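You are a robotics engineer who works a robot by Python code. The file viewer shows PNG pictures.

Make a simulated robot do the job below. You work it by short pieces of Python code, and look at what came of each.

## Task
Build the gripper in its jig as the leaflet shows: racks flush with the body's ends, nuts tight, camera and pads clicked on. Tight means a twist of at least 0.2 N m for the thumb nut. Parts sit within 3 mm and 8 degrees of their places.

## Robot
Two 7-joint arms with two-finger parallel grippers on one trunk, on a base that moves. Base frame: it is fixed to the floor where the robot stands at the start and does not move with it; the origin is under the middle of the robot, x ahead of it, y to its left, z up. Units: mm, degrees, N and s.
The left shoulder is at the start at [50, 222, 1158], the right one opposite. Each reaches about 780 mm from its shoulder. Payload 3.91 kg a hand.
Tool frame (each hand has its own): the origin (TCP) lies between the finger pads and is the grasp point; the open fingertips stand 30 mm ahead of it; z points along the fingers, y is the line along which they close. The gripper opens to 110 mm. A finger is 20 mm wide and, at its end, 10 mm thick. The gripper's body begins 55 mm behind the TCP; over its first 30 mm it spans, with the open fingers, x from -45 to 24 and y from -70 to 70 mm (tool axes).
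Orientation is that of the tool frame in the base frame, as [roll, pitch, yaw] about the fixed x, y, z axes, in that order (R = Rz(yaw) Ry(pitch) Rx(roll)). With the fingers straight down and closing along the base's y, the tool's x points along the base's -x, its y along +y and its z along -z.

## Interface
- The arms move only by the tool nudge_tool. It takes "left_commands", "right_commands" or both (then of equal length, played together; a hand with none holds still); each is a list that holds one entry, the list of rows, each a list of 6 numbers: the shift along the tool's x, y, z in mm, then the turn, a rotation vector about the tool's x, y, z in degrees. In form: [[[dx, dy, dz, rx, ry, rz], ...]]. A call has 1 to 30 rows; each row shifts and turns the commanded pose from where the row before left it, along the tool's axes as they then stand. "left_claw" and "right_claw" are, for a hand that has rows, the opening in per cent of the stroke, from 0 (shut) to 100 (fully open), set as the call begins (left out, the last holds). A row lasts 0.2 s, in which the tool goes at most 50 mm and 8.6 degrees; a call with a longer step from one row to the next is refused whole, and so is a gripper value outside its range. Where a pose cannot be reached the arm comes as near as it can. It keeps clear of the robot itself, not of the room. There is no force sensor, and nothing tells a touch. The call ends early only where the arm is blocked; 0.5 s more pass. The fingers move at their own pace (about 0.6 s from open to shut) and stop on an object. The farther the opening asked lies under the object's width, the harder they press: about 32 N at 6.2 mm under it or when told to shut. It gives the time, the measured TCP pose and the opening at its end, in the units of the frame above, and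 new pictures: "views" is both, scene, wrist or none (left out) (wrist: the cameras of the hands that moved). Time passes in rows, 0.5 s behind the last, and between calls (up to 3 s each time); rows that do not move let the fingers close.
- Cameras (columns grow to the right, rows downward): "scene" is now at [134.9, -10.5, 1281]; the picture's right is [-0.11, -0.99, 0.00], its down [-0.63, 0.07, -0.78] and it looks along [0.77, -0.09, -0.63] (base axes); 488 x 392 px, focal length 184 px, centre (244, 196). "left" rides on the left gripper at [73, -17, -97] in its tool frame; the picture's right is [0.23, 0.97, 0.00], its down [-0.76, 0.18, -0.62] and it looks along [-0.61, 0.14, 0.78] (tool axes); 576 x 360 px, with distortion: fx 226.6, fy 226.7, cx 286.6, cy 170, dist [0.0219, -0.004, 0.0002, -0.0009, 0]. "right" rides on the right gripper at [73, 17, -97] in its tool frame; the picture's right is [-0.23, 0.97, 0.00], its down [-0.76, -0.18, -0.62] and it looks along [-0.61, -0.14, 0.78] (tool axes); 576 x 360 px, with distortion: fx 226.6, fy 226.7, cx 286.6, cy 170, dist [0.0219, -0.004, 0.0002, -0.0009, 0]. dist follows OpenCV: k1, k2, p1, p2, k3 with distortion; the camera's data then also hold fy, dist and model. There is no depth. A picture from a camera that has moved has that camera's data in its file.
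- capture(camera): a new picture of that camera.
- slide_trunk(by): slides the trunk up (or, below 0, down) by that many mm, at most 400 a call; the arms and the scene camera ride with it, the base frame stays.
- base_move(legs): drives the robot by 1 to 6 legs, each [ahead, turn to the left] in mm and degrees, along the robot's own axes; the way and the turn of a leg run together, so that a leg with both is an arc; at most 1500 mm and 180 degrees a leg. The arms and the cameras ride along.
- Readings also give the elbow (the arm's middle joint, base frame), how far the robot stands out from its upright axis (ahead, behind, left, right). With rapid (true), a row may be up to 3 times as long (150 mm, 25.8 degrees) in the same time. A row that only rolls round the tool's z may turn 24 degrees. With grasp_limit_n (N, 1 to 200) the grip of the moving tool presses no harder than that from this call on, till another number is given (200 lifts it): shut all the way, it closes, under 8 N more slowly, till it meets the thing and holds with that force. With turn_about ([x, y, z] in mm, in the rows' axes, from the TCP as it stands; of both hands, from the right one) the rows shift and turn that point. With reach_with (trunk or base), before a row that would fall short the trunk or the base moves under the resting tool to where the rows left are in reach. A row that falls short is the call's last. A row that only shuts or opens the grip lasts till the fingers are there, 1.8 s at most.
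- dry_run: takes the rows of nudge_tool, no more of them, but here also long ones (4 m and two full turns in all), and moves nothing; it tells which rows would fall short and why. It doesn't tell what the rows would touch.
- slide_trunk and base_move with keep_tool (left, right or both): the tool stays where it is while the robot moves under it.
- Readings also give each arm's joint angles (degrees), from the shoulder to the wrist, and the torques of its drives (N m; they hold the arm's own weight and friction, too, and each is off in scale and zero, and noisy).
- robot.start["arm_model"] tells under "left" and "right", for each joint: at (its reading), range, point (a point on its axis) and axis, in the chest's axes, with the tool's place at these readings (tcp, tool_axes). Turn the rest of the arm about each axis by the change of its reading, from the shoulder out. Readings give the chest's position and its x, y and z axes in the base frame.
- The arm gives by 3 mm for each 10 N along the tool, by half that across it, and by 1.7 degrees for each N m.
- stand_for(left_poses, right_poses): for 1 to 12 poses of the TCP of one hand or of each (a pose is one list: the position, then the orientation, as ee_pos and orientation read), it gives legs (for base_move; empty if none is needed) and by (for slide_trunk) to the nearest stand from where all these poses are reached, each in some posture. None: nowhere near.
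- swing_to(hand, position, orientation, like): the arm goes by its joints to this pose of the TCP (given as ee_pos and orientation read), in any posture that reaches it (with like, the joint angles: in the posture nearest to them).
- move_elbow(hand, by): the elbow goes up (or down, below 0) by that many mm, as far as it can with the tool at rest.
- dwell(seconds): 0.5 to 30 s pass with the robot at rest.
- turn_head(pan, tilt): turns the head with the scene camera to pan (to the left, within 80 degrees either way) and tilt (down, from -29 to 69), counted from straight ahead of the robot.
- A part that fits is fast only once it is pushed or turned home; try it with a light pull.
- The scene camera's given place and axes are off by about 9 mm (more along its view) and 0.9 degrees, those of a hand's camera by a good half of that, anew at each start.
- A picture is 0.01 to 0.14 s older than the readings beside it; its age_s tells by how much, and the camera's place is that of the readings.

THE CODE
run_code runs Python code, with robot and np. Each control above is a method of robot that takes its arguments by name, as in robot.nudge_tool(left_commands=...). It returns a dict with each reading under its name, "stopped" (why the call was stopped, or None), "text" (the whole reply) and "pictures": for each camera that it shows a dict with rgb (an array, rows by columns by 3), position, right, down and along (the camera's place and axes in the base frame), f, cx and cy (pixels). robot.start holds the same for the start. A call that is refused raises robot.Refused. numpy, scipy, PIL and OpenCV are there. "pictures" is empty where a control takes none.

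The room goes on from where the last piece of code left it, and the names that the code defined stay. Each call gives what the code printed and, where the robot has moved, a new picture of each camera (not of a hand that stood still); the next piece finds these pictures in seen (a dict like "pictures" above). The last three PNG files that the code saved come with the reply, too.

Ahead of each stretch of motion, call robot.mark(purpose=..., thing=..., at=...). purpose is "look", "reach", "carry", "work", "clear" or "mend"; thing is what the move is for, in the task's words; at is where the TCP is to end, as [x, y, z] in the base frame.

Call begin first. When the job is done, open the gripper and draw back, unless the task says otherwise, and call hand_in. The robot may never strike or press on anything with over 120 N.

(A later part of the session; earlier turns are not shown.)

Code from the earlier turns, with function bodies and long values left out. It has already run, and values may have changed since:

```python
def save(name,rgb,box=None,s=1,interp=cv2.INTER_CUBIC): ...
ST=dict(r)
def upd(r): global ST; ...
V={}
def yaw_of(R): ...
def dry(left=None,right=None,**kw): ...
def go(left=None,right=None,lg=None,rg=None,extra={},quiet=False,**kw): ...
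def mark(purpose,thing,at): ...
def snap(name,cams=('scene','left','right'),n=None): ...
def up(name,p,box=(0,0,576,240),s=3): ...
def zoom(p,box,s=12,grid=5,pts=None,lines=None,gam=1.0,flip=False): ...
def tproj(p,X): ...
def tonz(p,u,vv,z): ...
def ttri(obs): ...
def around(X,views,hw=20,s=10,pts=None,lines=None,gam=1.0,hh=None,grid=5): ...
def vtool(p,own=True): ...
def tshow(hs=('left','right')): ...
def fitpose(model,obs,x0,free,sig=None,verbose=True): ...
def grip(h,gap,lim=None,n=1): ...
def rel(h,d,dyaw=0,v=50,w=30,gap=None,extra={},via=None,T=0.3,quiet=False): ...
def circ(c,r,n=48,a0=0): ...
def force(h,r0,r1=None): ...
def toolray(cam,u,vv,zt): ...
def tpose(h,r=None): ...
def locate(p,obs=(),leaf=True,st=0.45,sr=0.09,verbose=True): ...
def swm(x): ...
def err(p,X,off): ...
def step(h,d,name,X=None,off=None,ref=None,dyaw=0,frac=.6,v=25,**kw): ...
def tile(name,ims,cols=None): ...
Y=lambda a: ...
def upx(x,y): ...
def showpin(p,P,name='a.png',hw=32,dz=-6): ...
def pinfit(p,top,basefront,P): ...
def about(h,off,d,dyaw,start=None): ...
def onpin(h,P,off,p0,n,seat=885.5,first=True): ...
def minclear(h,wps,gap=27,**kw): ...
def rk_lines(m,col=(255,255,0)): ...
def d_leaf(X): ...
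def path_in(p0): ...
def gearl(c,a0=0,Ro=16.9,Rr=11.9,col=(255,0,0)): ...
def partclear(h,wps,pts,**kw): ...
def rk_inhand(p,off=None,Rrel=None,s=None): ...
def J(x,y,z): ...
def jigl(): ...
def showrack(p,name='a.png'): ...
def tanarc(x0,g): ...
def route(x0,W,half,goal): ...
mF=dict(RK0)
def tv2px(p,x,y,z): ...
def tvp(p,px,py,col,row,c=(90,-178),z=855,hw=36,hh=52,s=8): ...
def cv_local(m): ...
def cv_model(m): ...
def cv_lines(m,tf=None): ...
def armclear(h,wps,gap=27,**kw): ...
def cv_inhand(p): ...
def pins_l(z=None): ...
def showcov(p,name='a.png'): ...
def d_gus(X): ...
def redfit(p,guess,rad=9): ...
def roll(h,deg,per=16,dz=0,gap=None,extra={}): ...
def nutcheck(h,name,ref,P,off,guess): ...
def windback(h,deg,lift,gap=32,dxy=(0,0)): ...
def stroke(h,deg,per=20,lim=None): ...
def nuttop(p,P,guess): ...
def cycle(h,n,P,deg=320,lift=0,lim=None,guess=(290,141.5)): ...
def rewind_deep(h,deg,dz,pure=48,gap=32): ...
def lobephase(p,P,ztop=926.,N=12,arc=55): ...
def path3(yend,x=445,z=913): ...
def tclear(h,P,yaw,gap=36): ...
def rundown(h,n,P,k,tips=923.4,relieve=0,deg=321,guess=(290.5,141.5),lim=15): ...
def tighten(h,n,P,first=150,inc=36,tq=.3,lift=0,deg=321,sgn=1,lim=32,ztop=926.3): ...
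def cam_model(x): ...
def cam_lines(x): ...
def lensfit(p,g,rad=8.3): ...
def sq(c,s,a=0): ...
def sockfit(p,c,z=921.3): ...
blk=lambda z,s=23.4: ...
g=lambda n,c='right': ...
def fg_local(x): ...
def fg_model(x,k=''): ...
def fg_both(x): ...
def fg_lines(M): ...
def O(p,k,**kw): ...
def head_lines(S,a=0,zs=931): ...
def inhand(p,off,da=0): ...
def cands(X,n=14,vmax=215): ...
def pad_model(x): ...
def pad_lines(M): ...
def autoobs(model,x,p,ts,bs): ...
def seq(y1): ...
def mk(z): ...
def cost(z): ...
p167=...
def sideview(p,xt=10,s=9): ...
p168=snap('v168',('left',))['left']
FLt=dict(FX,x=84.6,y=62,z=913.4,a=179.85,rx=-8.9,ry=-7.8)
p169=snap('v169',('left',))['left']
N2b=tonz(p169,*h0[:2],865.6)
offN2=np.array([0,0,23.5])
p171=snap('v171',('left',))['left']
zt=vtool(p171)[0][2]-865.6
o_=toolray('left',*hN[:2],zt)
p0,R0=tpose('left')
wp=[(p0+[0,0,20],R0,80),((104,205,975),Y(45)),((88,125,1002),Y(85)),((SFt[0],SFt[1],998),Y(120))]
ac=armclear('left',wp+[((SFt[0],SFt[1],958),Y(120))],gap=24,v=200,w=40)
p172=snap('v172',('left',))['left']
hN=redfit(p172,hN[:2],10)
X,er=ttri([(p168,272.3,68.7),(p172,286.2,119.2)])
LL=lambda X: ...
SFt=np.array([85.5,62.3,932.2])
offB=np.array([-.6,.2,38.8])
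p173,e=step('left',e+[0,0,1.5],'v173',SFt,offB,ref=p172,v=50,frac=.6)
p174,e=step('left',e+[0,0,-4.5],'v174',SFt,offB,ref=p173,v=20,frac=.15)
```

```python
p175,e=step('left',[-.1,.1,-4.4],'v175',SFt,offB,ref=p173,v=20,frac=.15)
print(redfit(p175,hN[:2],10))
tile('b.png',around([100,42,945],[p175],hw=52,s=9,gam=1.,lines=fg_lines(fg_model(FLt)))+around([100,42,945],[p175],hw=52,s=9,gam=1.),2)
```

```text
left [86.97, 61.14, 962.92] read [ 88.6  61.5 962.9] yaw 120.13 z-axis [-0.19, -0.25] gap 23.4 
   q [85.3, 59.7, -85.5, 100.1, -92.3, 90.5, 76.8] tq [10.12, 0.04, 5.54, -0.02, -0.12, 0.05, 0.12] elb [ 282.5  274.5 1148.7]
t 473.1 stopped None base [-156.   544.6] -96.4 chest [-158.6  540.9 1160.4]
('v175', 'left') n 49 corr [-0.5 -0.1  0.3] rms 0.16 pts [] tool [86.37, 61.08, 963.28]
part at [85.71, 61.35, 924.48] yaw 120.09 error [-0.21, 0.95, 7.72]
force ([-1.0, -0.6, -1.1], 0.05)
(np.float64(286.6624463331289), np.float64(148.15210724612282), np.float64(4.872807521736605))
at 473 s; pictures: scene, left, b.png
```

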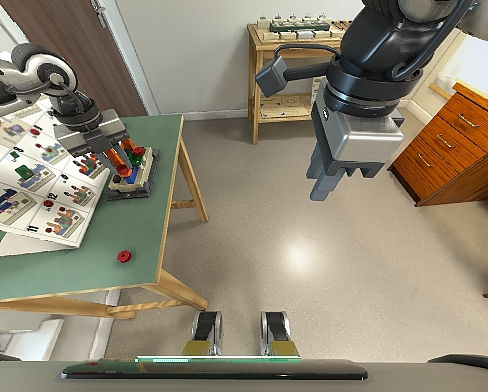

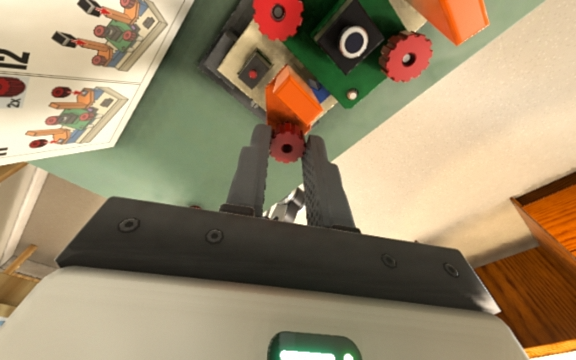

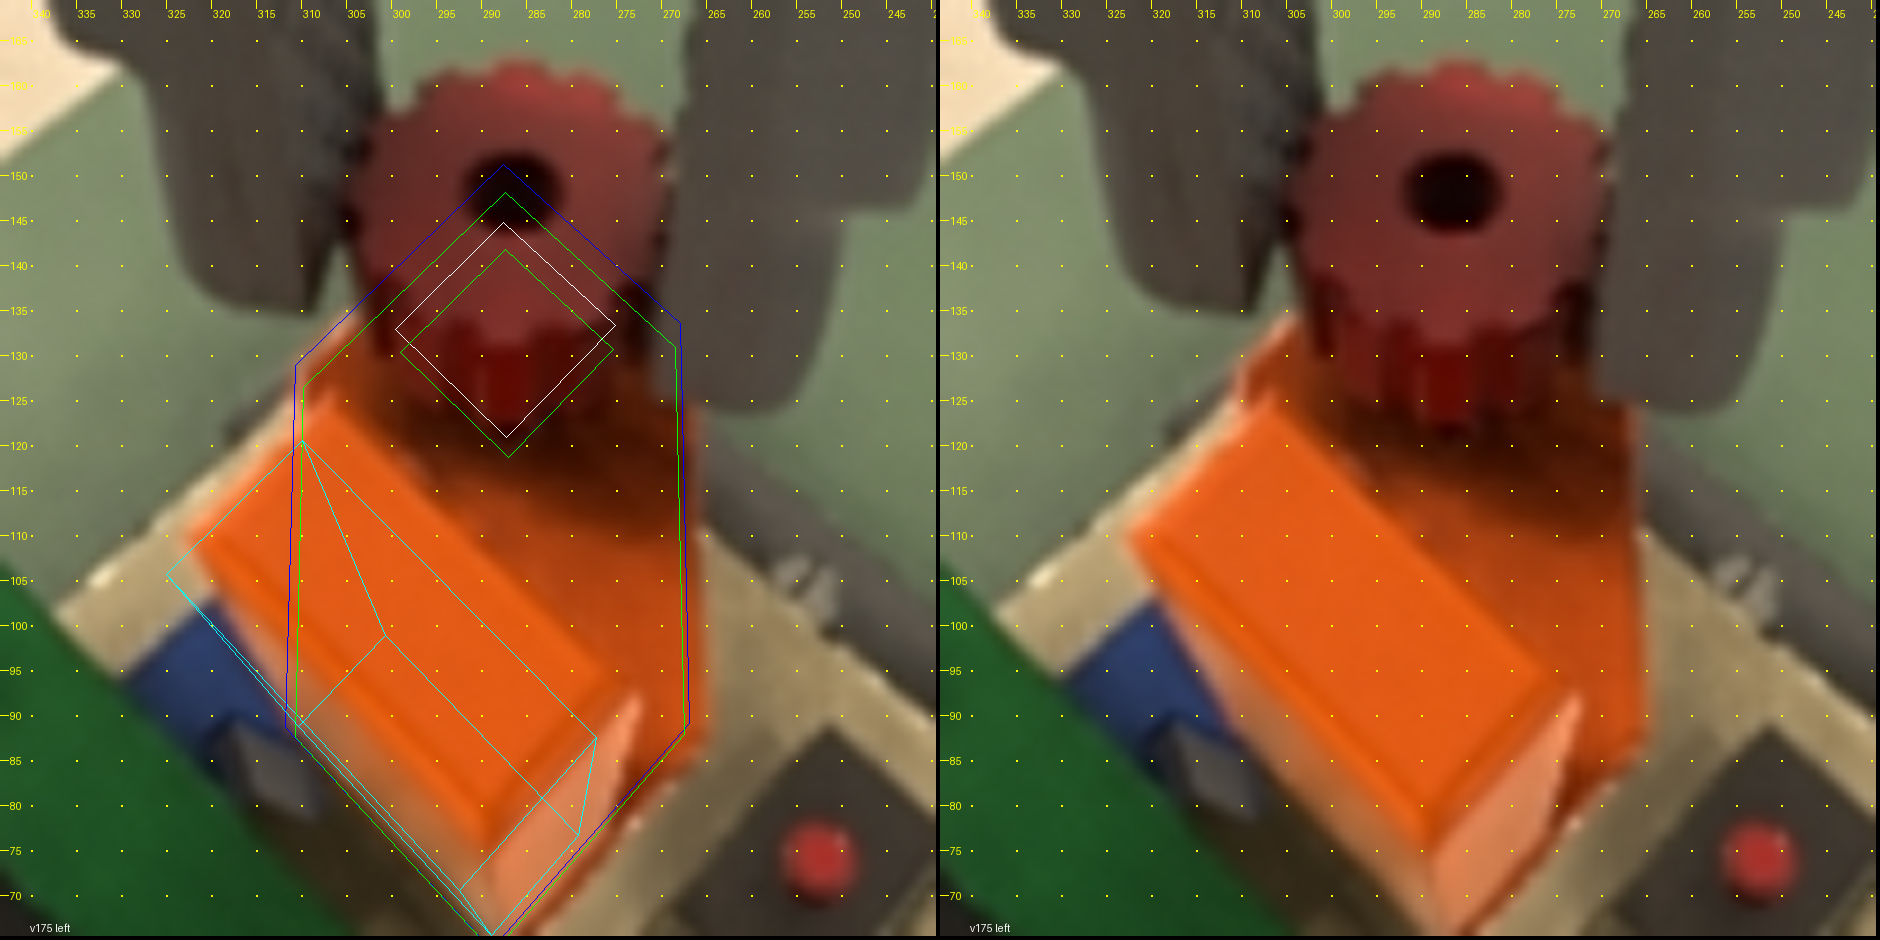

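```python
p176,e=step('left',[-.5,.7,-3.0],'v176',SFt,offB,ref=p173,v=20,frac=.3)
print(redfit(p176,hN[:2],10))
tile('b.png',around([100,42,945],[p176],hw=52,s=9,gam=1.,lines=fg_lines(fg_model(dict(FLt,rx=0,ry=0,z=912.5))))+around([100,42,945],[p176],hw=52,s=9,gam=1.),2)
```

```text
left [86.15, 61.49, 962.63] read [ 86.7  60.8 963.1] yaw 120.07 z-axis [-0.07, -0.59] gap 23.4 
   q [85.2, 59.7, -85.5, 100.4, -92.6, 90.4, 77.2] tq [7.56, 0.31, 3.54, 1.48, 0.15, -0.27, 0.2] elb [ 284.5  272.  1149.5]
t 473.9 stopped None base [-155.9  544.6] -96.4 chest [-158.6  541.1 1160.5]
('v176', 'left') n 47 corr [-0.3 -0.1  0.4] rms 0.16 pts [] tool [85.76, 61.54, 963.17]
part at [85.19, 61.66, 924.37] yaw 120.13 error [0.31, 0.64, 7.83]
force ([1.4, -0.9, 5.7], -0.02)
(np.float64(286.6481681563697), np.float64(148.13692171692367), np.float64(4.845970200370414))
at 474 s; pictures: scene, b.png
```

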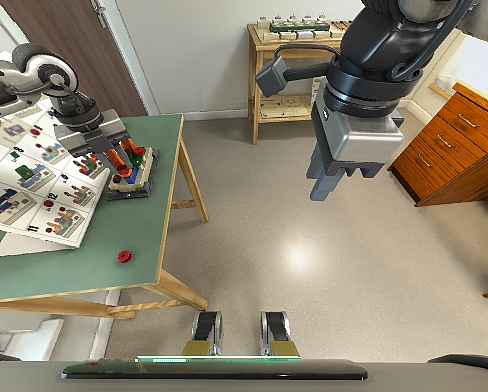

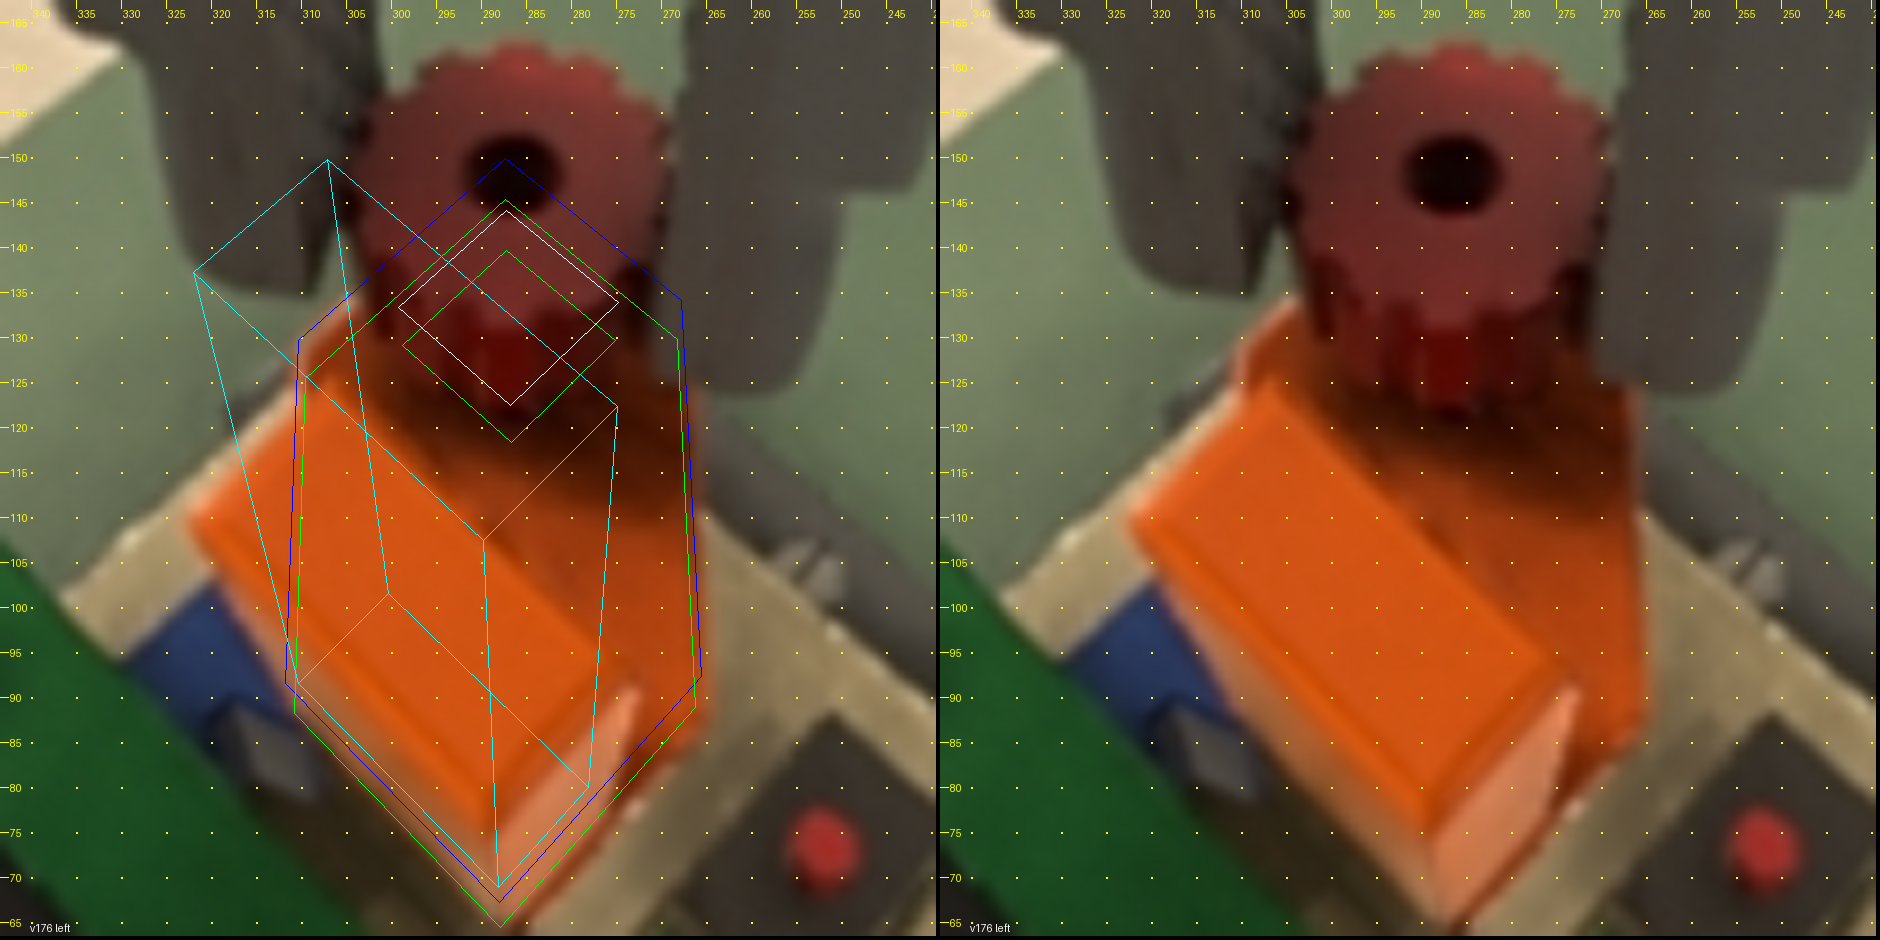

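```python
def upr_pts(M):
    P_=[]
    for a_,b_ in (('pp','pm'),('pm','mm'),('mm','mp'),('mp','pp')):
        for s in np.linspace(0,1,9):
            lo=M['b'+a_]*(1-s)+M['b'+b_]*s; hi=M['u'+a_]*(1-s)+M['u'+b_]*s; P_+=[lo+(hi-lo)*t for t in np.linspace(0,1,25)]
    return np.array(P_)
def jawclear(P,yaw,gap,pts):
    L=(pts-P)@Y(yaw); x,y,z=abs(L[:,0]),abs(L[:,1]),L[:,2]; out=1e9
    for z0,z1,th in((0,30,10.3),(-55,1,14.3)):
        d=np.c_[np.maximum(x-10.2,0),np.maximum(np.maximum(gap/2-y,y-gap/2-th),0),np.maximum(np.maximum(z0-z,z-z1),0)]; out=min(out,np.linalg.norm(d,axis=1).min())
    return out
def leanfit(p,F,**kw):
    Fn=fitpose(fg_model,O(p,'',**kw),F,['x','y','a','rx','ry'],sig=dict(x=.5,y=.5,a=1.)); return Fn
FLn=leanfit(p176,dict(FLt,x=85,y=62,z=913.4),upm=(307,126),upp=(323,110),ump=(289.5,74.5),umm=(274,92.5),B=(310.3,130),E=(265,87))
pts=upr_pts(fg_model(dict(FLn,wy=5,wx=10))); Pc=np.array([85.3,61.8,963.])
for gp in (23.5,29): print(gp,[(a,round(jawclear(Pc,a,gp,pts),1)) for a in range(-20,100,10)])
pts0=upr_pts(fg_model(dict(FLn,wy=5,wx=10,rx=0,ry=0,z=912.5,x=84.8,y=62,a=179.85)))
for gp in (23.5,29): print('upright',gp,[(a,round(jawclear(np.array([84.8,62,959.]),a,gp,pts0),1)) for a in range(-25,100,5)])
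```

```text
{'x': '85.29+-0.16', 'y': '62.10+-0.16', 'a': '179.11+-0.23', 'rx': '-6.51+-0.16', 'ry': '-6.74+-0.16'} res [-0.1 -1.  -0.7  0.5  0.2  0.8  0.3 -0.5 -0.6 -1.5  0.8  1. ]
23.5 [(-20, np.float64(9.5)), (-10, np.float64(5.8)), (0, np.float64(3.3)), (10, np.float64(4.5)), (20, np.float64(5.4)), (30, np.float64(5.5)), (40, np.float64(4.7)), (50, np.float64(3.3)), (60, np.float64(5.1)), (70, np.float64(7.9)), (80, np.float64(11.2)), (90, np.float64(14.7))]
29 [(-20, np.float64(9.5)), (-10, np.float64(5.8)), (0, np.float64(1.7)), (10, np.float64(1.8)), (20, np.float64(2.7)), (30, np.float64(2.7)), (40, np.float64(1.9)), (50, np.float64(1.3)), (60, np.float64(3.9)), (70, np.float64(7.1)), (80, np.float64(10.9)), (90, np.float64(14.8))]
upright 23.5 [(-25, np.float64(8.2)), (-20, np.float64(6.8)), (-15, np.float64(5.1)), (-10, np.float64(3.4)), (-5, np.float64(1.6)), (0, np.float64(0.0)), (5, np.float64(0.0)), (10, np.float64(0.0)), (15, np.float64(0.0)), (20, np.float64(0.0)), (25, np.float64(0.0)), (30, np.float64(0.0)), (35, np.float64(0.0)), (40, np.float64(0.0)), (45, np.float64(0.0)), (50, np.float64(0.0)), (55, np.float64(0.0)), (60, np.float64(0.7)), (65, np.float64(2.4)), (70, np.float64(4.2)), (75, np.float64(6.0)), (80, np.float64(8.1)), (85, np.float64(10.2)), (90, np.float64(12.4)), (95, np.float64(13.4))]
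upright 29 [(-25, np.float64(8.2)), (-20, np.float64(6.8)), (-15, np.float64(5.1)), (-10, np.float64(3.4)), (-5, np.float64(1.6)), (0, np.float64(0.0)), (5, np.float64(0.0)), (10, np.float64(0.0)), (15, np.float64(0.0)), (20, np.float64(0.0)), (25, np.float64(0.0)), (30, np.float64(0.0)), (35, np.float64(0.0)), (40, np.float64(0.0)), (45, np.float64(0.0)), (50, np.float64(0.0)), (55, np.float64(0.0)), (60, np.float64(0.0)), (65, np.float64(1.3)), (70, np.float64(3.4)), (75, np.float64(5.3)), (80, np.float64(7.6)), (85, np.float64(9.9)), (90, np.float64(12.4)), (95, np.float64(13.7))]
at 474 s; pictures: none, as the robot has not moved
```

```python
mark('work','thumb nut',[85,62,958])
try: roll('left',231,per=18,extra=dict(turn_about=[-.6,.2,0.]))
except robot.Refused as ex:
    print(ex); roll('left',231,per=18)
p177,e=nutcheck('left','v177',p173,SFt,offB,hN[:2])
up('a.png',p177)
```

```text
left [85.85, 62.72, 962.03] read [ 86.   62.3 962.3] yaw -110.64 z-axis [-0.18, -0.19] gap 23.4 
   q [87.4, 59.8, -87.9, 100.5, -91.5, 89.8, -153.5] tq [7.92, -0.34, 3.89, 0.63, 0.09, 0.11, 0.1] elb [ 284.4  272.3 1152.2]
t 476.9 stopped None base [-156.   544.6] -96.4 chest [-157.4  542.  1158.4]
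('v177', 'left') n 87 corr [-0.2 -0.3 -0.2] rms 0.15 pts [] tool [85.73, 62.31, 961.96]
part at [85.65, 61.43, 923.16] yaw -110.65 error [-0.15, 0.87, 9.04]
hole [279.9 146.3   6.4] force ([-0.3, -1.7, 3.9], 0.08) tq7 0.1 tips z 932.3
at 477 s; pictures: scene, left, a.png
```

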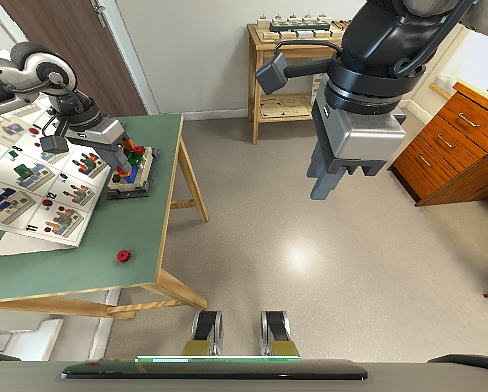

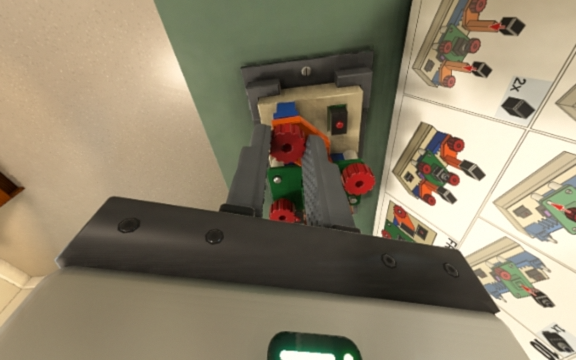

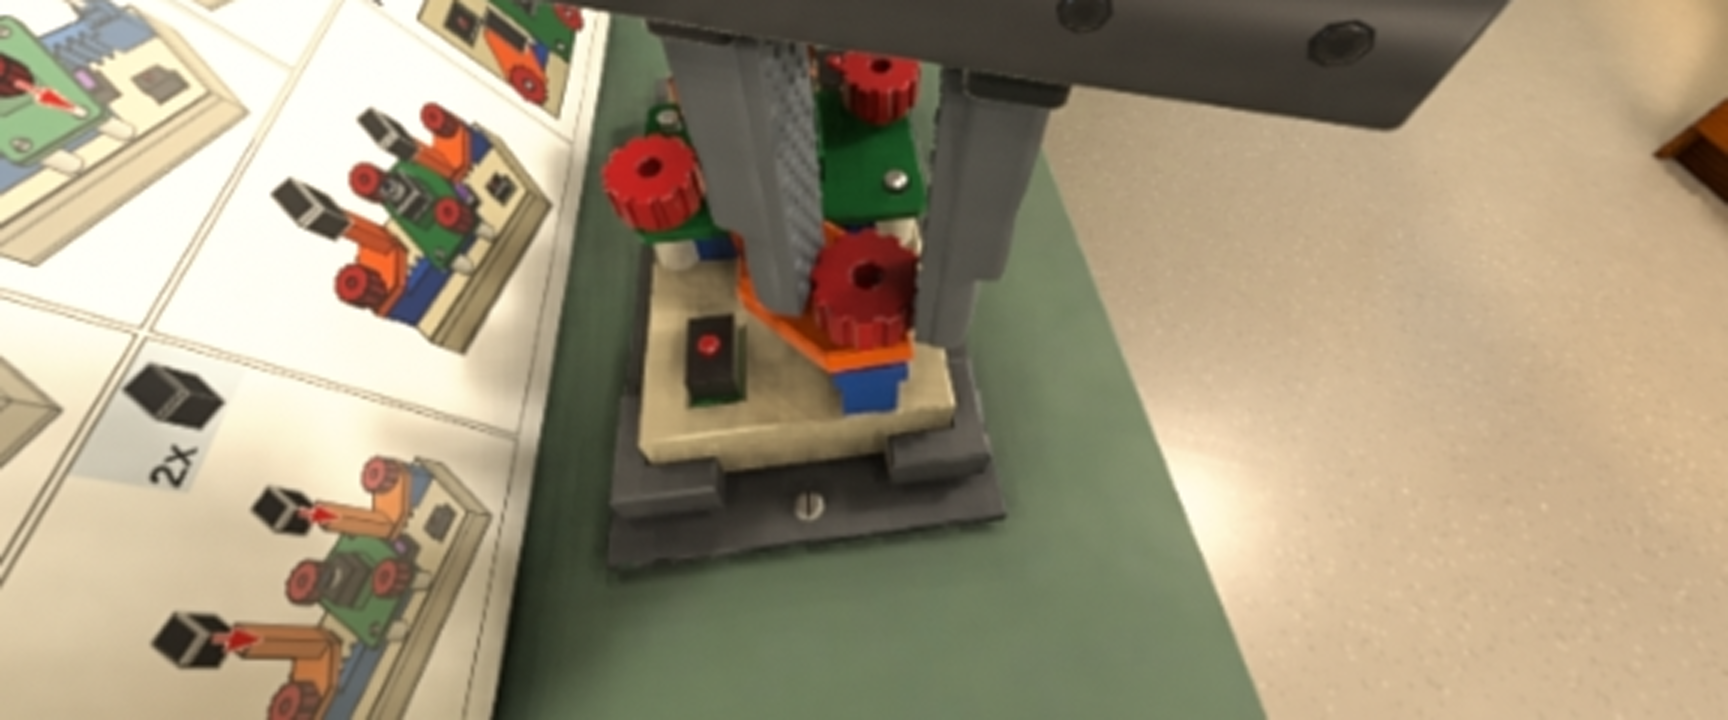

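```python
NV=[178]
def nv(): NV[0]+=1; return 'v%d'%(NV[0]-1)
def quiet(f,*a,**k):
    import io,contextlib
    with contextlib.redirect_stdout(io.StringIO()): return f(*a,**k)
def short(h,S,ztop,k,deg=104,relieve=0,over=7,tq0=.15,lim=24,last=None):
    """k short strokes on the nut at S; ztop is the nut's top now"""
    for i in range(k):
        tp=vtool(last)[0]; d=np.clip(np.r_[S[:2]-tp[:2],ztop-over+29.7-tp[2]],-1.5,1.5)*[.6,.6,.7]; d[2]+=relieve if i==0 else 0
        quiet(windback,h,deg,d[2],gap=29.5,dxy=d[:2]); a=snap(nv(),(h,))[h]; quiet(locate,a); ta=ST[h+'_joint torques'][6]
        if ST['stopped']: print(ST['text']); break
        quiet(stroke,h,deg,per=21,lim=lim); b=snap(nv(),(h,))[h]; quiet(locate,b); tb=ST[h+'_joint torques'][6]; ztop-=deg/360; last=b
        print(a['name'],'open',np.round(vtool(a)[0],1).tolist(),'yaw %.1f'%yaw_of(vtool(a)[1]),'| end',np.round(vtool(b)[0],1).tolist(),'yaw %.1f'%yaw_of(vtool(b)[1]),'gap',ST[h+'_finger_gap'],'tq7',ta,tb,'F',force(h,a['st'])[0],'ph',lobephase(b,vtool(b)[0],ztop,arc=45)[0])
        if ST['stopped']: print(ST['text']); break
        if tq0-tb>.2 or ST[h+'_finger_gap']<22: print('torque or lost'); break
    return a,b,ztop
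SFn=np.array([85.2,61.9,0])
a,b,ztop=short('left',SFn,938.1,3,relieve=1.8,last=p177)
tile('b.png',around([90,55,935],[a,b],hw=52,s=9,gam=1.),2)
```

```text
v178 open [85.8, 62.3, 961.1] yaw -6.6 | end [85.3, 62.7, 960.5] yaw -110.8 gap 24.2 tq7 0.19 0.13 F [0.2, -0.1, 3.5] ph 8.3
v180 open [85.4, 62.9, 961.1] yaw -6.7 | end [85.7, 62.7, 960.4] yaw -110.9 gap 23.4 tq7 0.14 0.15 F [-0.2, -0.9, 0.1] ph 18.3
v182 open [85.7, 61.8, 960.3] yaw -6.6 | end [85.1, 61.5, 960.1] yaw -111.0 gap 23.8 tq7 0.22 0.14 F [-0.2, 0.1, 0.6] ph 11.2
at 489 s; pictures: scene, b.png
```

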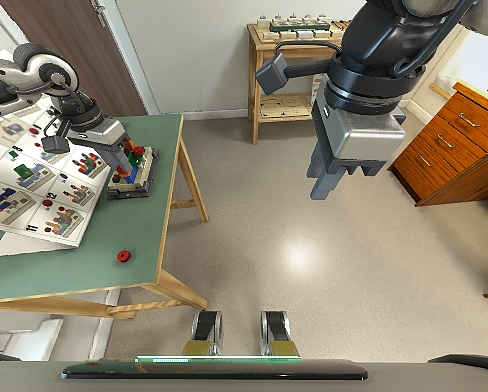

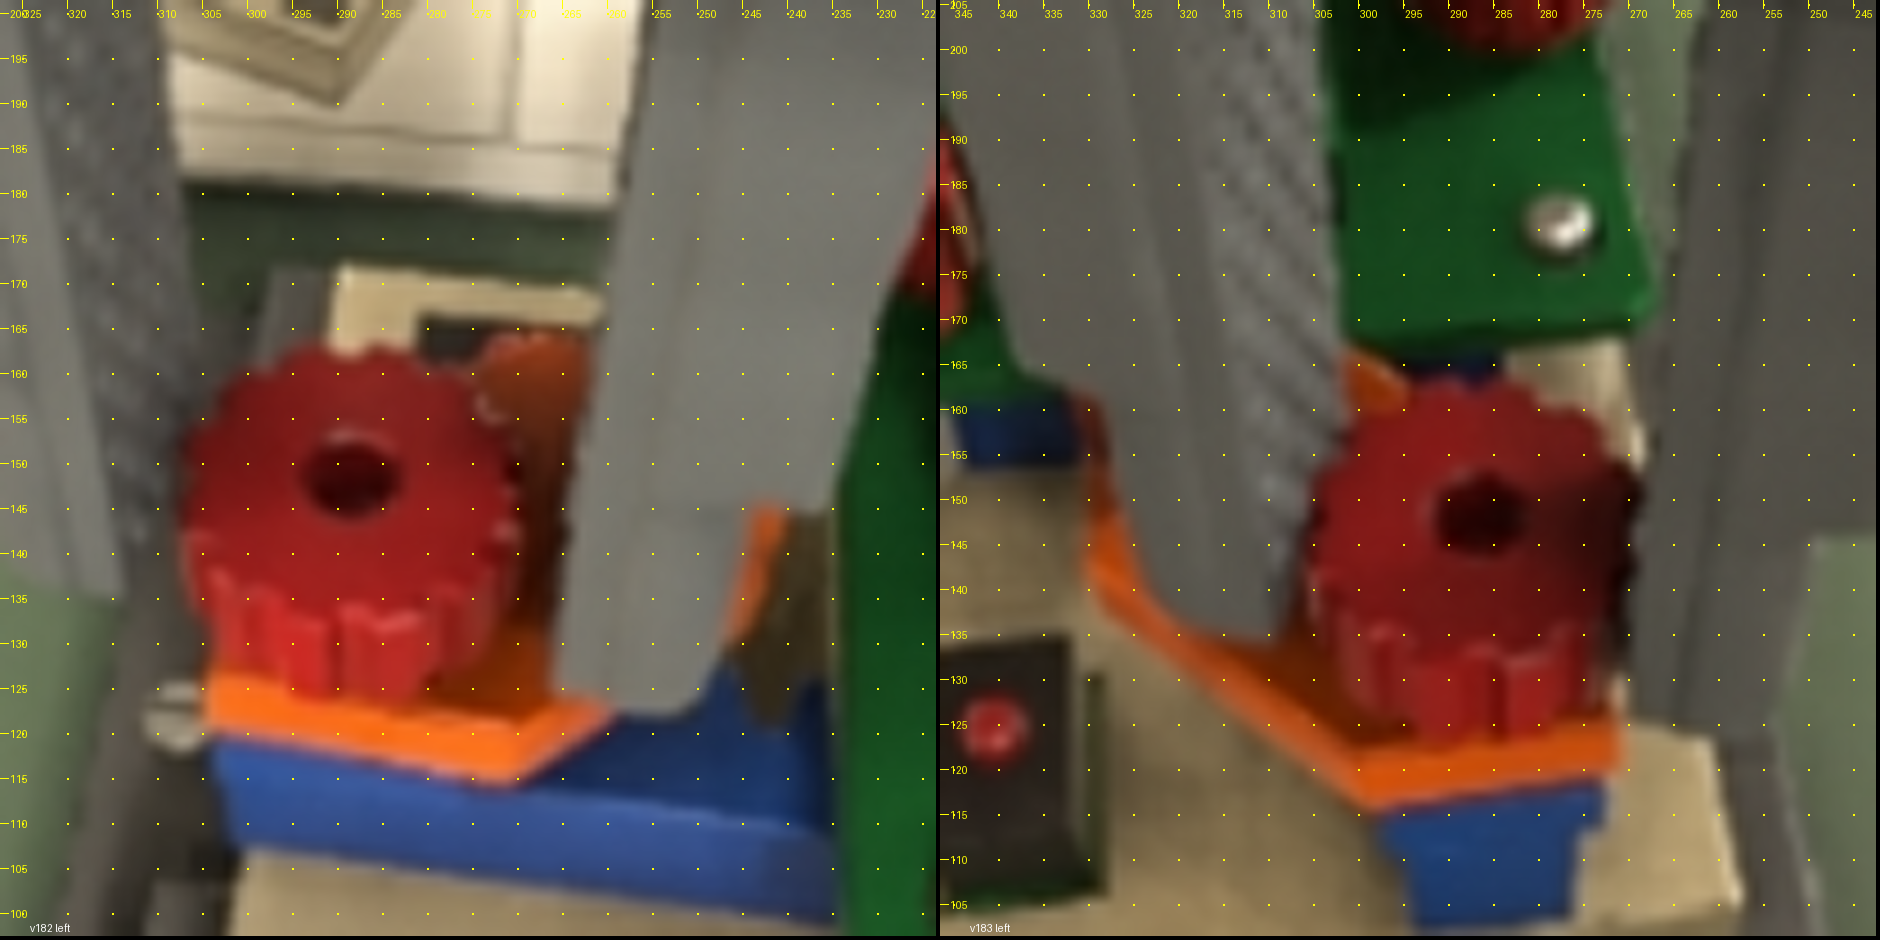

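```python
a,b,ztop=short('left',SFn,ztop,7,last=b)
tile('b.png',around([90,55,935],[a,b],hw=52,s=9,gam=1.),2)
```

```text
v184 open [85.3, 62.2, 961.0] yaw -6.7 | end [85.1, 62.3, 960.6] yaw -110.9 gap 23.3 tq7 0.22 0.24 F [0.6, -0.1, 0.3] ph 21.0
v186 open [85.1, 61.8, 959.5] yaw -6.8 | end [84.7, 61.6, 959.0] yaw -110.9 gap 23.7 tq7 0.16 0.06 F [0.5, -0.3, -1.4] ph 9.9
v188 open [85.6, 62.2, 960.7] yaw -6.5 | end [85.1, 62.3, 959.6] yaw -111.0 gap 23.4 tq7 0.12 0.15 F [-0.5, 0.3, -1.2] ph 22.4
v190 open [85.0, 61.7, 959.6] yaw -6.9 | end [85.4, 60.9, 958.9] yaw -110.8 gap 23.8 tq7 0.16 0.14 F [-0.1, -0.0, 0.0] ph 12.5
v192 open [85.0, 62.9, 959.2] yaw -6.6 | end [84.7, 62.7, 959.4] yaw -111.0 gap 23.7 tq7 0.2 0.11 F [-0.2, 0.1, -3.5] ph 2.8
v194 open [86.1, 62.0, 958.9] yaw -6.6 | end [85.1, 62.0, 958.6] yaw -111.0 gap 23.8 tq7 0.15 0.04 F [0.5, 0.2, 0.9] ph 14.9
v196 open [86.0, 62.1, 958.4] yaw -6.7 | end [86.6, 61.8, 958.3] yaw -110.9 gap 23.9 tq7 0.19 0.14 F [0.2, 0.5, 1.4] ph 5.8
at 517 s; pictures: scene, b.png
```

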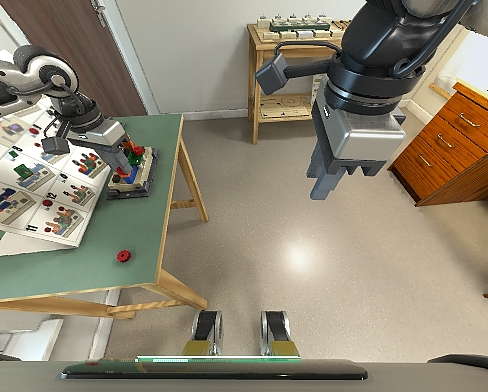

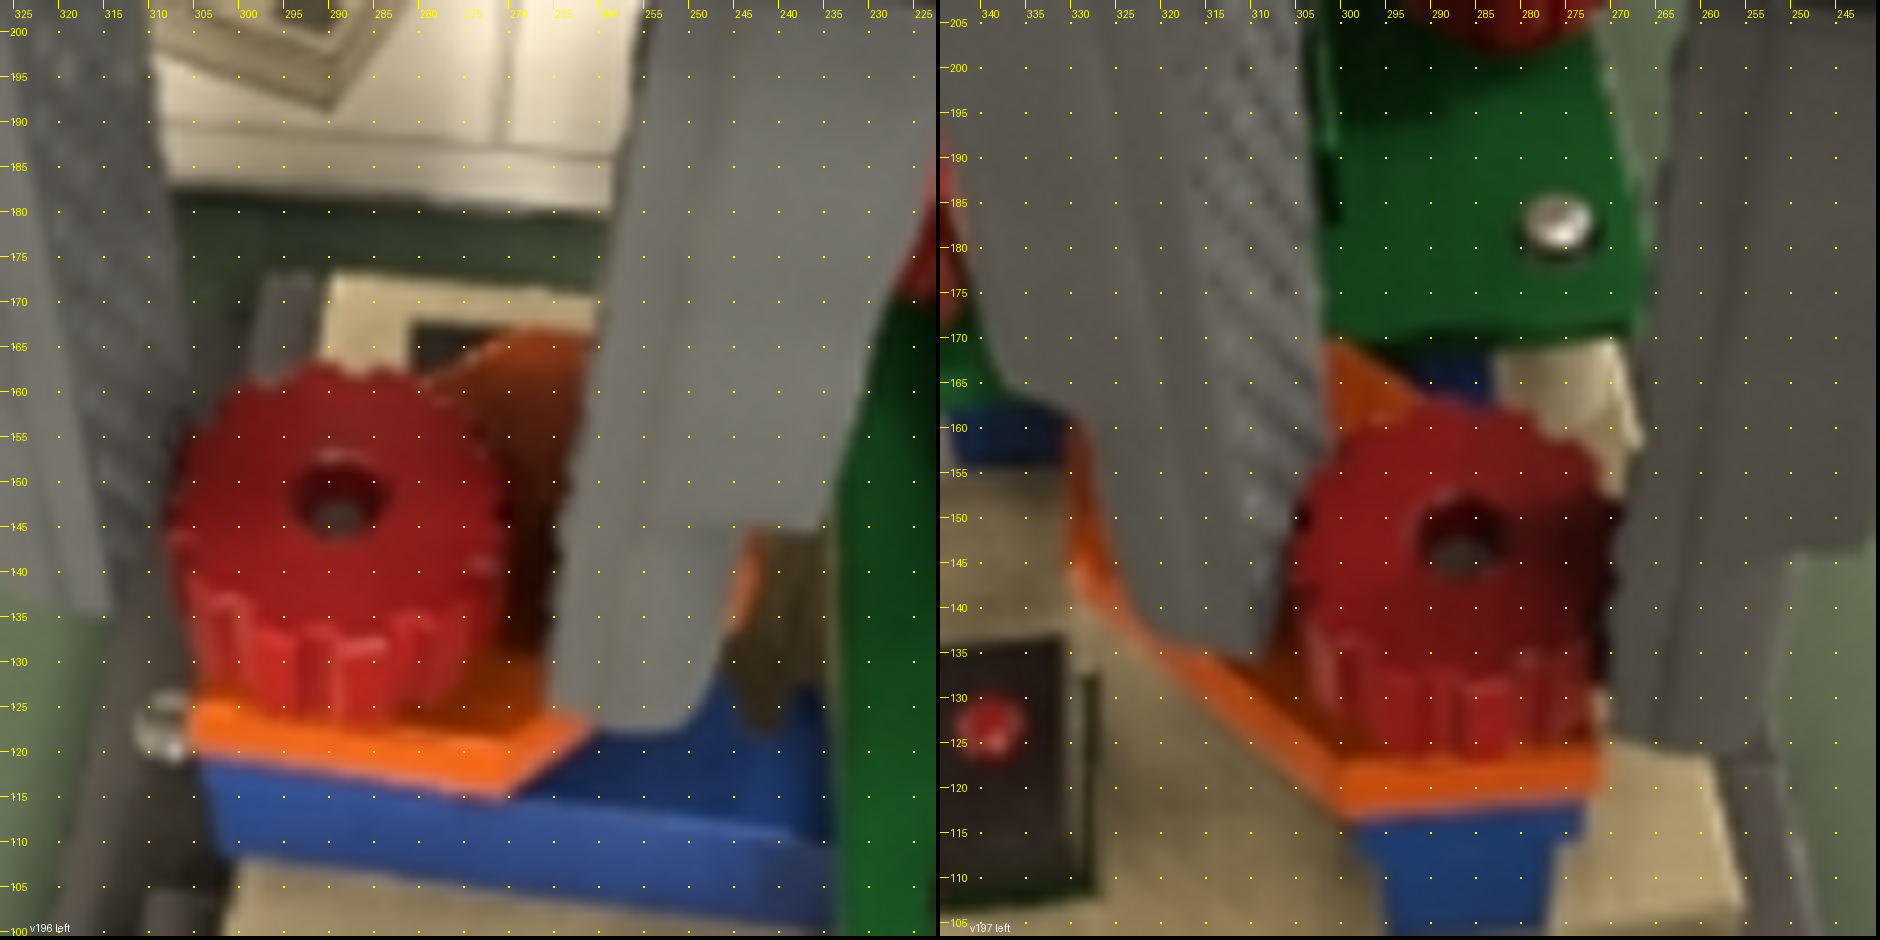

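```python
import inspect
print(ztop,SFn)
tshow()
```

```text
935.2111111111111 [85.2 61.9  0. ]
left [86.53, 61.78, 958.41] read [ 85.8  61.1 958. ] yaw -110.77 z-axis [-0.13, 0.17] gap 23.9 
   q [87.0, 59.7, -88.1, 100.0, -91.5, 89.5, -154.0] tq [10.19, 0.19, 5.68, 0.09, -0.18, -0.15, 0.14] elb [ 280.4  273.6 1149.9]
right [-310.65, 257.39, 1079.03] read [-309.5  256.5 1079.7] yaw 169.61 z-axis [-0.3, 0.04] gap 31.4 
   q [101.3, 40.4, -76.9, 127.8, -70.3, 100.7, 4.2] tq [9.88, 0.06, 4.85, -1.92, 0.04, -0.03, 0.0] elb [-586.   306.1 1208.2]
t 517.2 stopped None base [-156.   544.6] -96.4 chest [-158.9  542.8 1159. ]
at 517 s; pictures: none, as the robot has not moved
```

```python
mark('work','thumb nut on the front finger stud',(85.2,61.9,958))
a,b,ztop=short('left',SFn,ztop,3,last=b,lim=32)
print(ztop); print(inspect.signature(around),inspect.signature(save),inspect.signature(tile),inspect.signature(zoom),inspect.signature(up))
```

```text
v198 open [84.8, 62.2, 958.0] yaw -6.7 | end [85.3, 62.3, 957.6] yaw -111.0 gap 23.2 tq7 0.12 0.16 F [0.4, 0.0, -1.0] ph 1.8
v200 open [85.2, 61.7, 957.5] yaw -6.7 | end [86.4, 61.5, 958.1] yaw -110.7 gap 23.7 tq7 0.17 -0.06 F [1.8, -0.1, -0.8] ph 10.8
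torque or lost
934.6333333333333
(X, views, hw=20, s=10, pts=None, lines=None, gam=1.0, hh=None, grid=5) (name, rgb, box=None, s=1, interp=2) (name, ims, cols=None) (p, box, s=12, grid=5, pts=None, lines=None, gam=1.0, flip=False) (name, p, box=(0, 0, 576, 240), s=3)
at 525 s; pictures: scene
```

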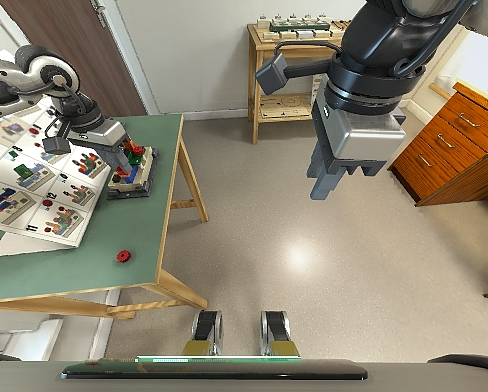

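```python
up('a.png',b,box=(130,20,450,260),s=3)
print([V[k]['left']['st']['left_joint torques'][6] for k in ['v196','v197','v198','v199','v200','v201']])
print([lobephase(V[k]['left'],vtool(V[k]['left'])[0],ztop,arc=45) for k in ['v196','v197','v198','v199','v200','v201']])
```

```text
[0.19, 0.14, 0.12, 0.16, 0.17, -0.06]
[(np.float64(18.3), 'amp 0.38', 'R 12.32', 'res 0.30'), (np.float64(4.7), 'amp 0.61', 'R 12.22', 'res 0.39'), (np.float64(12.7), 'amp 0.09', 'R 13.35', 'res 0.40'), (np.float64(1.9), 'amp 0.09', 'R 13.53', 'res 0.35'), (np.float64(11.8), 'amp 0.56', 'R 11.27', 'res 0.28'), (np.float64(10.8), 'amp 0.58', 'R 12.47', 'res 0.48')]
at 525 s; pictures: a.png
```

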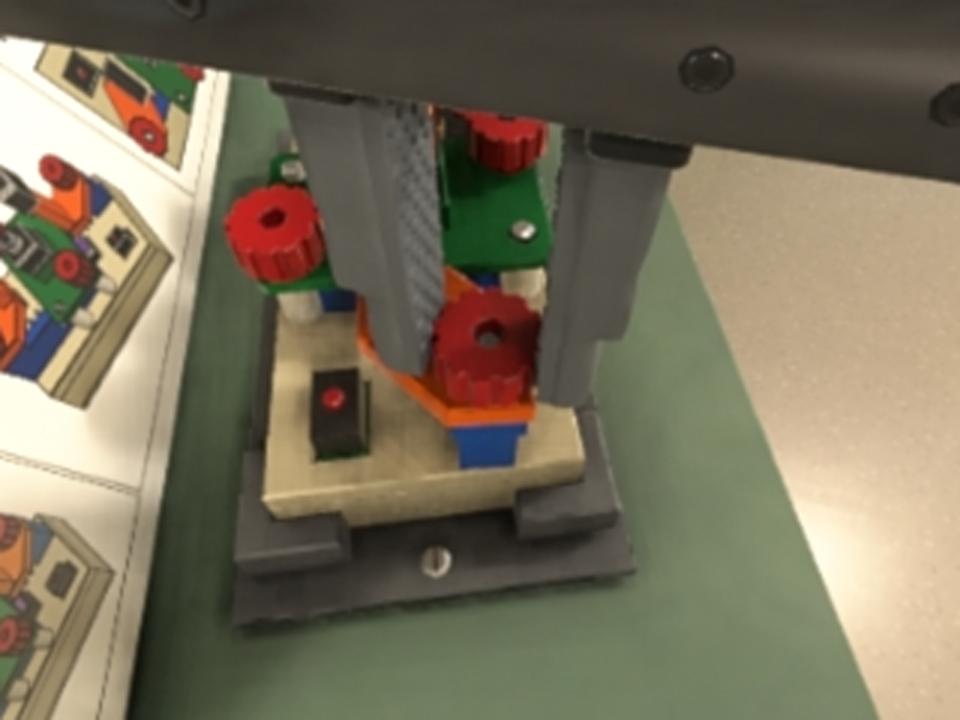

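```python
a,b,ztop=short('left',SFn,ztop,1,deg=60,last=b,lim=32)
print([upd(robot.capture(camera='left')) and ST['left_joint torques'][6] for i in range(3)])
up('a.png',b,box=(130,20,450,260),s=3)
```

```text
v202 open [84.4, 61.8, 958.1] yaw -50.7 | end [86.3, 61.9, 957.6] yaw -110.2 gap 23.3 tq7 0.08 -0.19 F [5.1, 0.7, -1.2] ph 3.6
torque or lost
[-0.19, -0.19, -0.19]
at 529 s; pictures: scene, a.png
```

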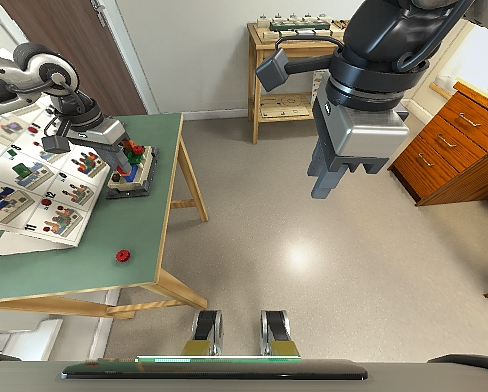

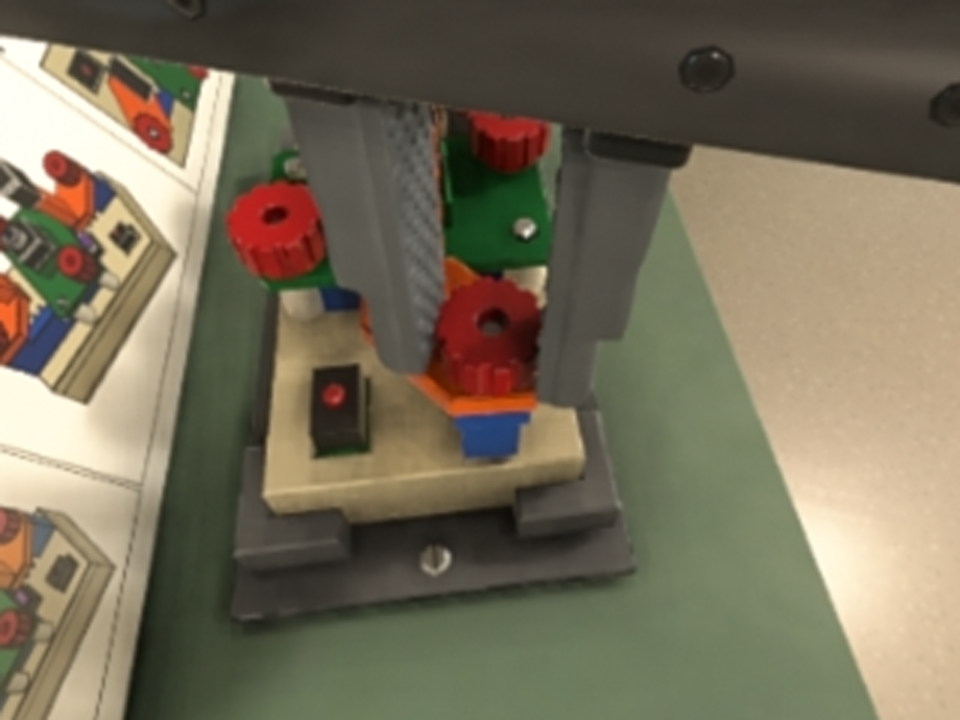

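```python
vs=[V[k]['left'] for k in ['v199','v201','v203']]
tile('a.png',around((84,70,895),vs,hw=30,s=8,lines=rk_lines(mF))+around((84,70,895),vs,hw=30,s=8),cols=3)
```

```text
at 529 s; pictures: a.png
```

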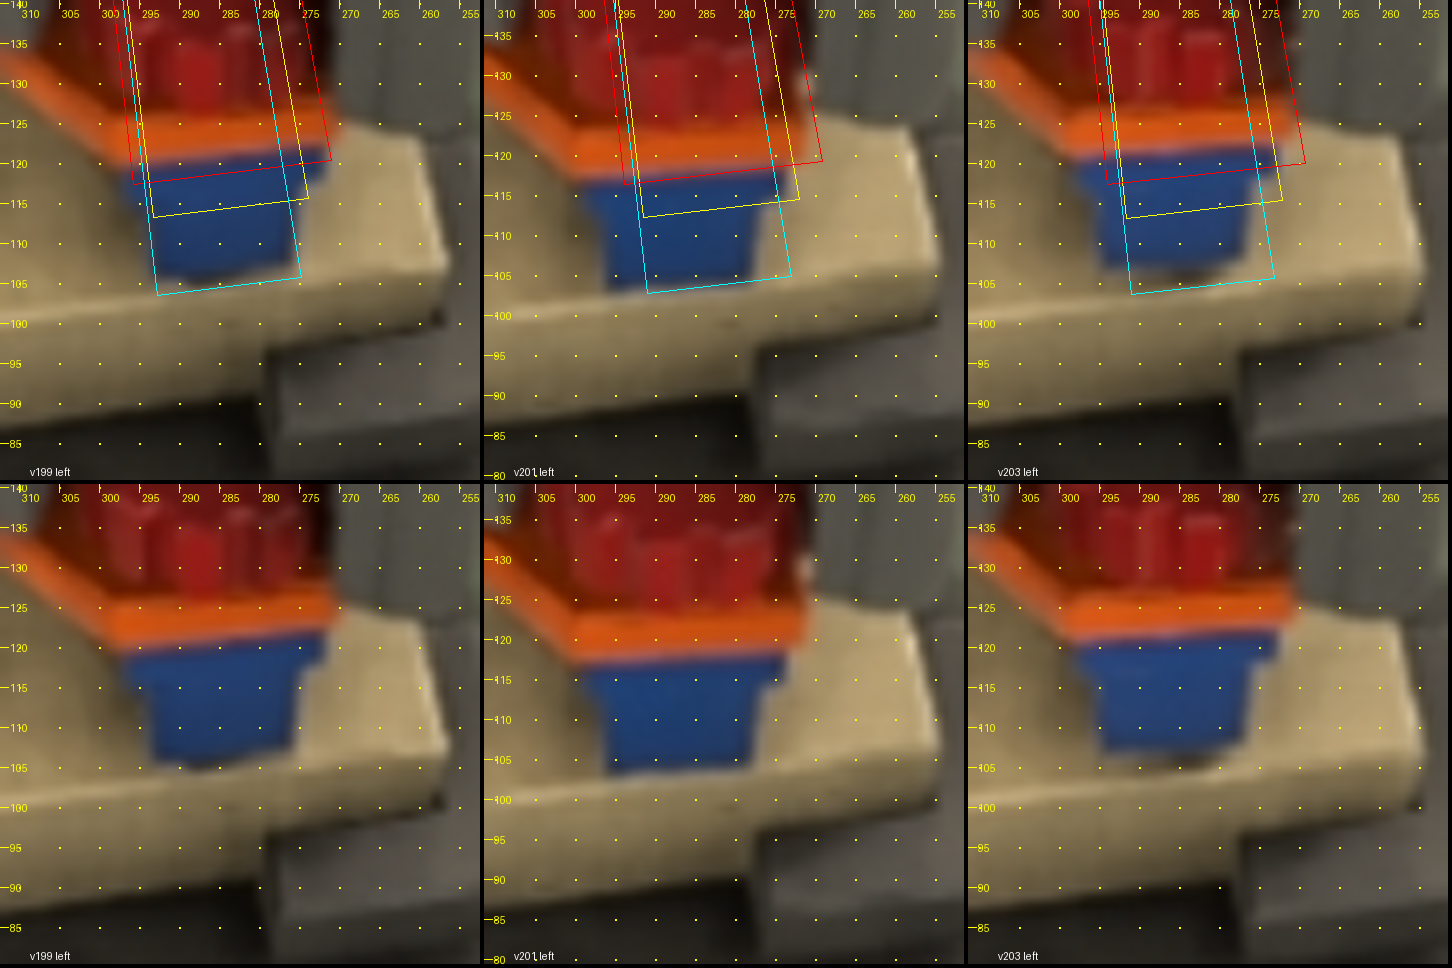

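```python
for k,c in (('v199',[(293.3,105.2),(276,107),(297,119.7),(271.5,122)]),('v201',[(296,103),(278.3,104.2),(299,117.2),(273.5,118.7)]),('v203',[(295,106.7),(277.3,108),(298.2,120.8),(272.7,122.5)])):
    p=V[k]['left']; print(k,[np.round(tonz(p,*q,z),1).tolist() for q,z in zip(c,(886.8,886.8,912,912))])
print([np.round(tonz(b,*q,886.8),1).tolist() for q in ((310,101.2),(290,103.3),(270,105.3),(255,106.7))])
print(redfit(b,(286,133),9))
tile('a.png',around((95,0,920),[V['v199']['left'],V['v201']['left'],b],hw=70,hh=80,s=3),cols=3)
```

```text
v199 [[91.7, 70.5, 886.8], [78.1, 70.8, 886.8], [93.7, 70.1, 912.0], [75.8, 70.7, 912.0]]
v201 [[95.3, 71.1, 886.8], [81.5, 71.9, 886.8], [96.4, 70.8, 912.0], [78.7, 72.0, 912.0]]
v203 [[94.3, 69.0, 886.8], [80.3, 69.6, 886.8], [95.6, 69.0, 912.0], [77.7, 69.8, 912.0]]
[[106.2, 72.0, 886.8], [90.7, 72.2, 886.8], [74.9, 72.4, 886.8], [63.1, 72.7, 886.8]]
(np.float64(275.66736259721284), np.float64(145.48671642570073), np.float64(5.241251444930647))
at 529 s; pictures: a.png
```

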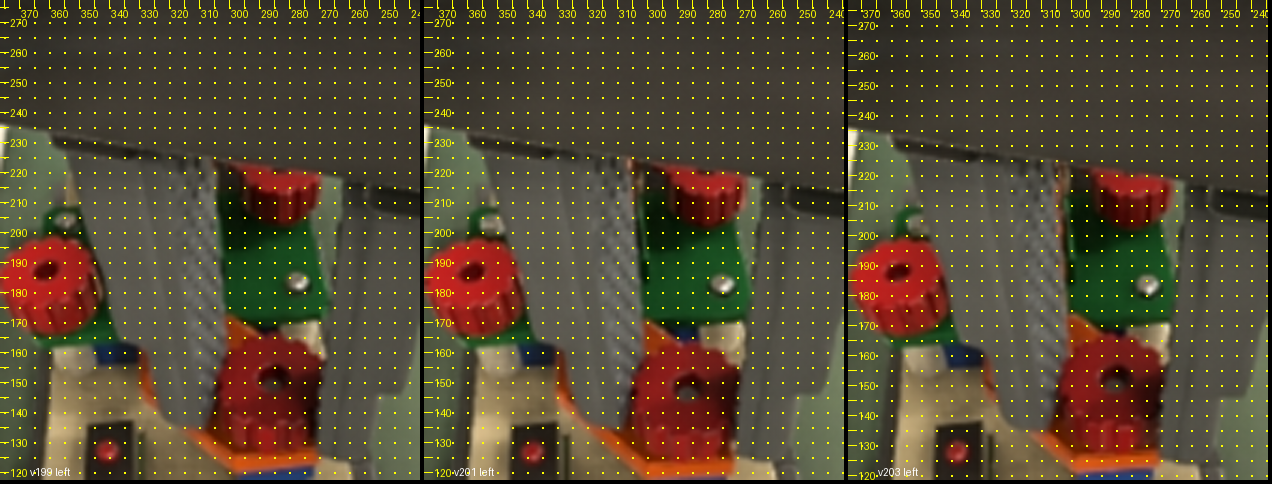

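```python
mark('work','front rack, back to flush with the body end',(84.2,64.4,957.6))
rel('left',(-2.2,2.5,0),dyaw=2.3,v=10,w=10)
c=snap(nv(),('left',))['left']; locate(c); print(force('left',a['st']),ST['left_joint torques'][6])
tile('a.png',around((84,70,895),[b,c],hw=30,s=8,lines=rk_lines(mF))+around((84,70,895),[b,c],hw=30,s=8),cols=2)
```

```text
left [84.44, 63.54, 957.71] read [ 85.7  63.2 957.4] yaw -108.45 z-axis [0.29, -0.24] gap 23.3 
   q [88.5, 59.6, -89.7, 101.0, -91.4, 89.2, -150.6] tq [9.37, -1.88, 6.4, 1.72, 0.49, -0.53, 0.02] elb [ 285.8  272.2 1150.8]
t 529.5 stopped None base [-156.   544.6] -96.4 chest [-157.   541.4 1156.5]
('v204', 'left') n 66 corr [-0.4  0.4 -0.2] rms 0.18 pts [] tool [83.91, 63.96, 957.58]
([4.1, -1.0, -2.1], 0.06) 0.02
at 530 s; pictures: scene, a.png
```

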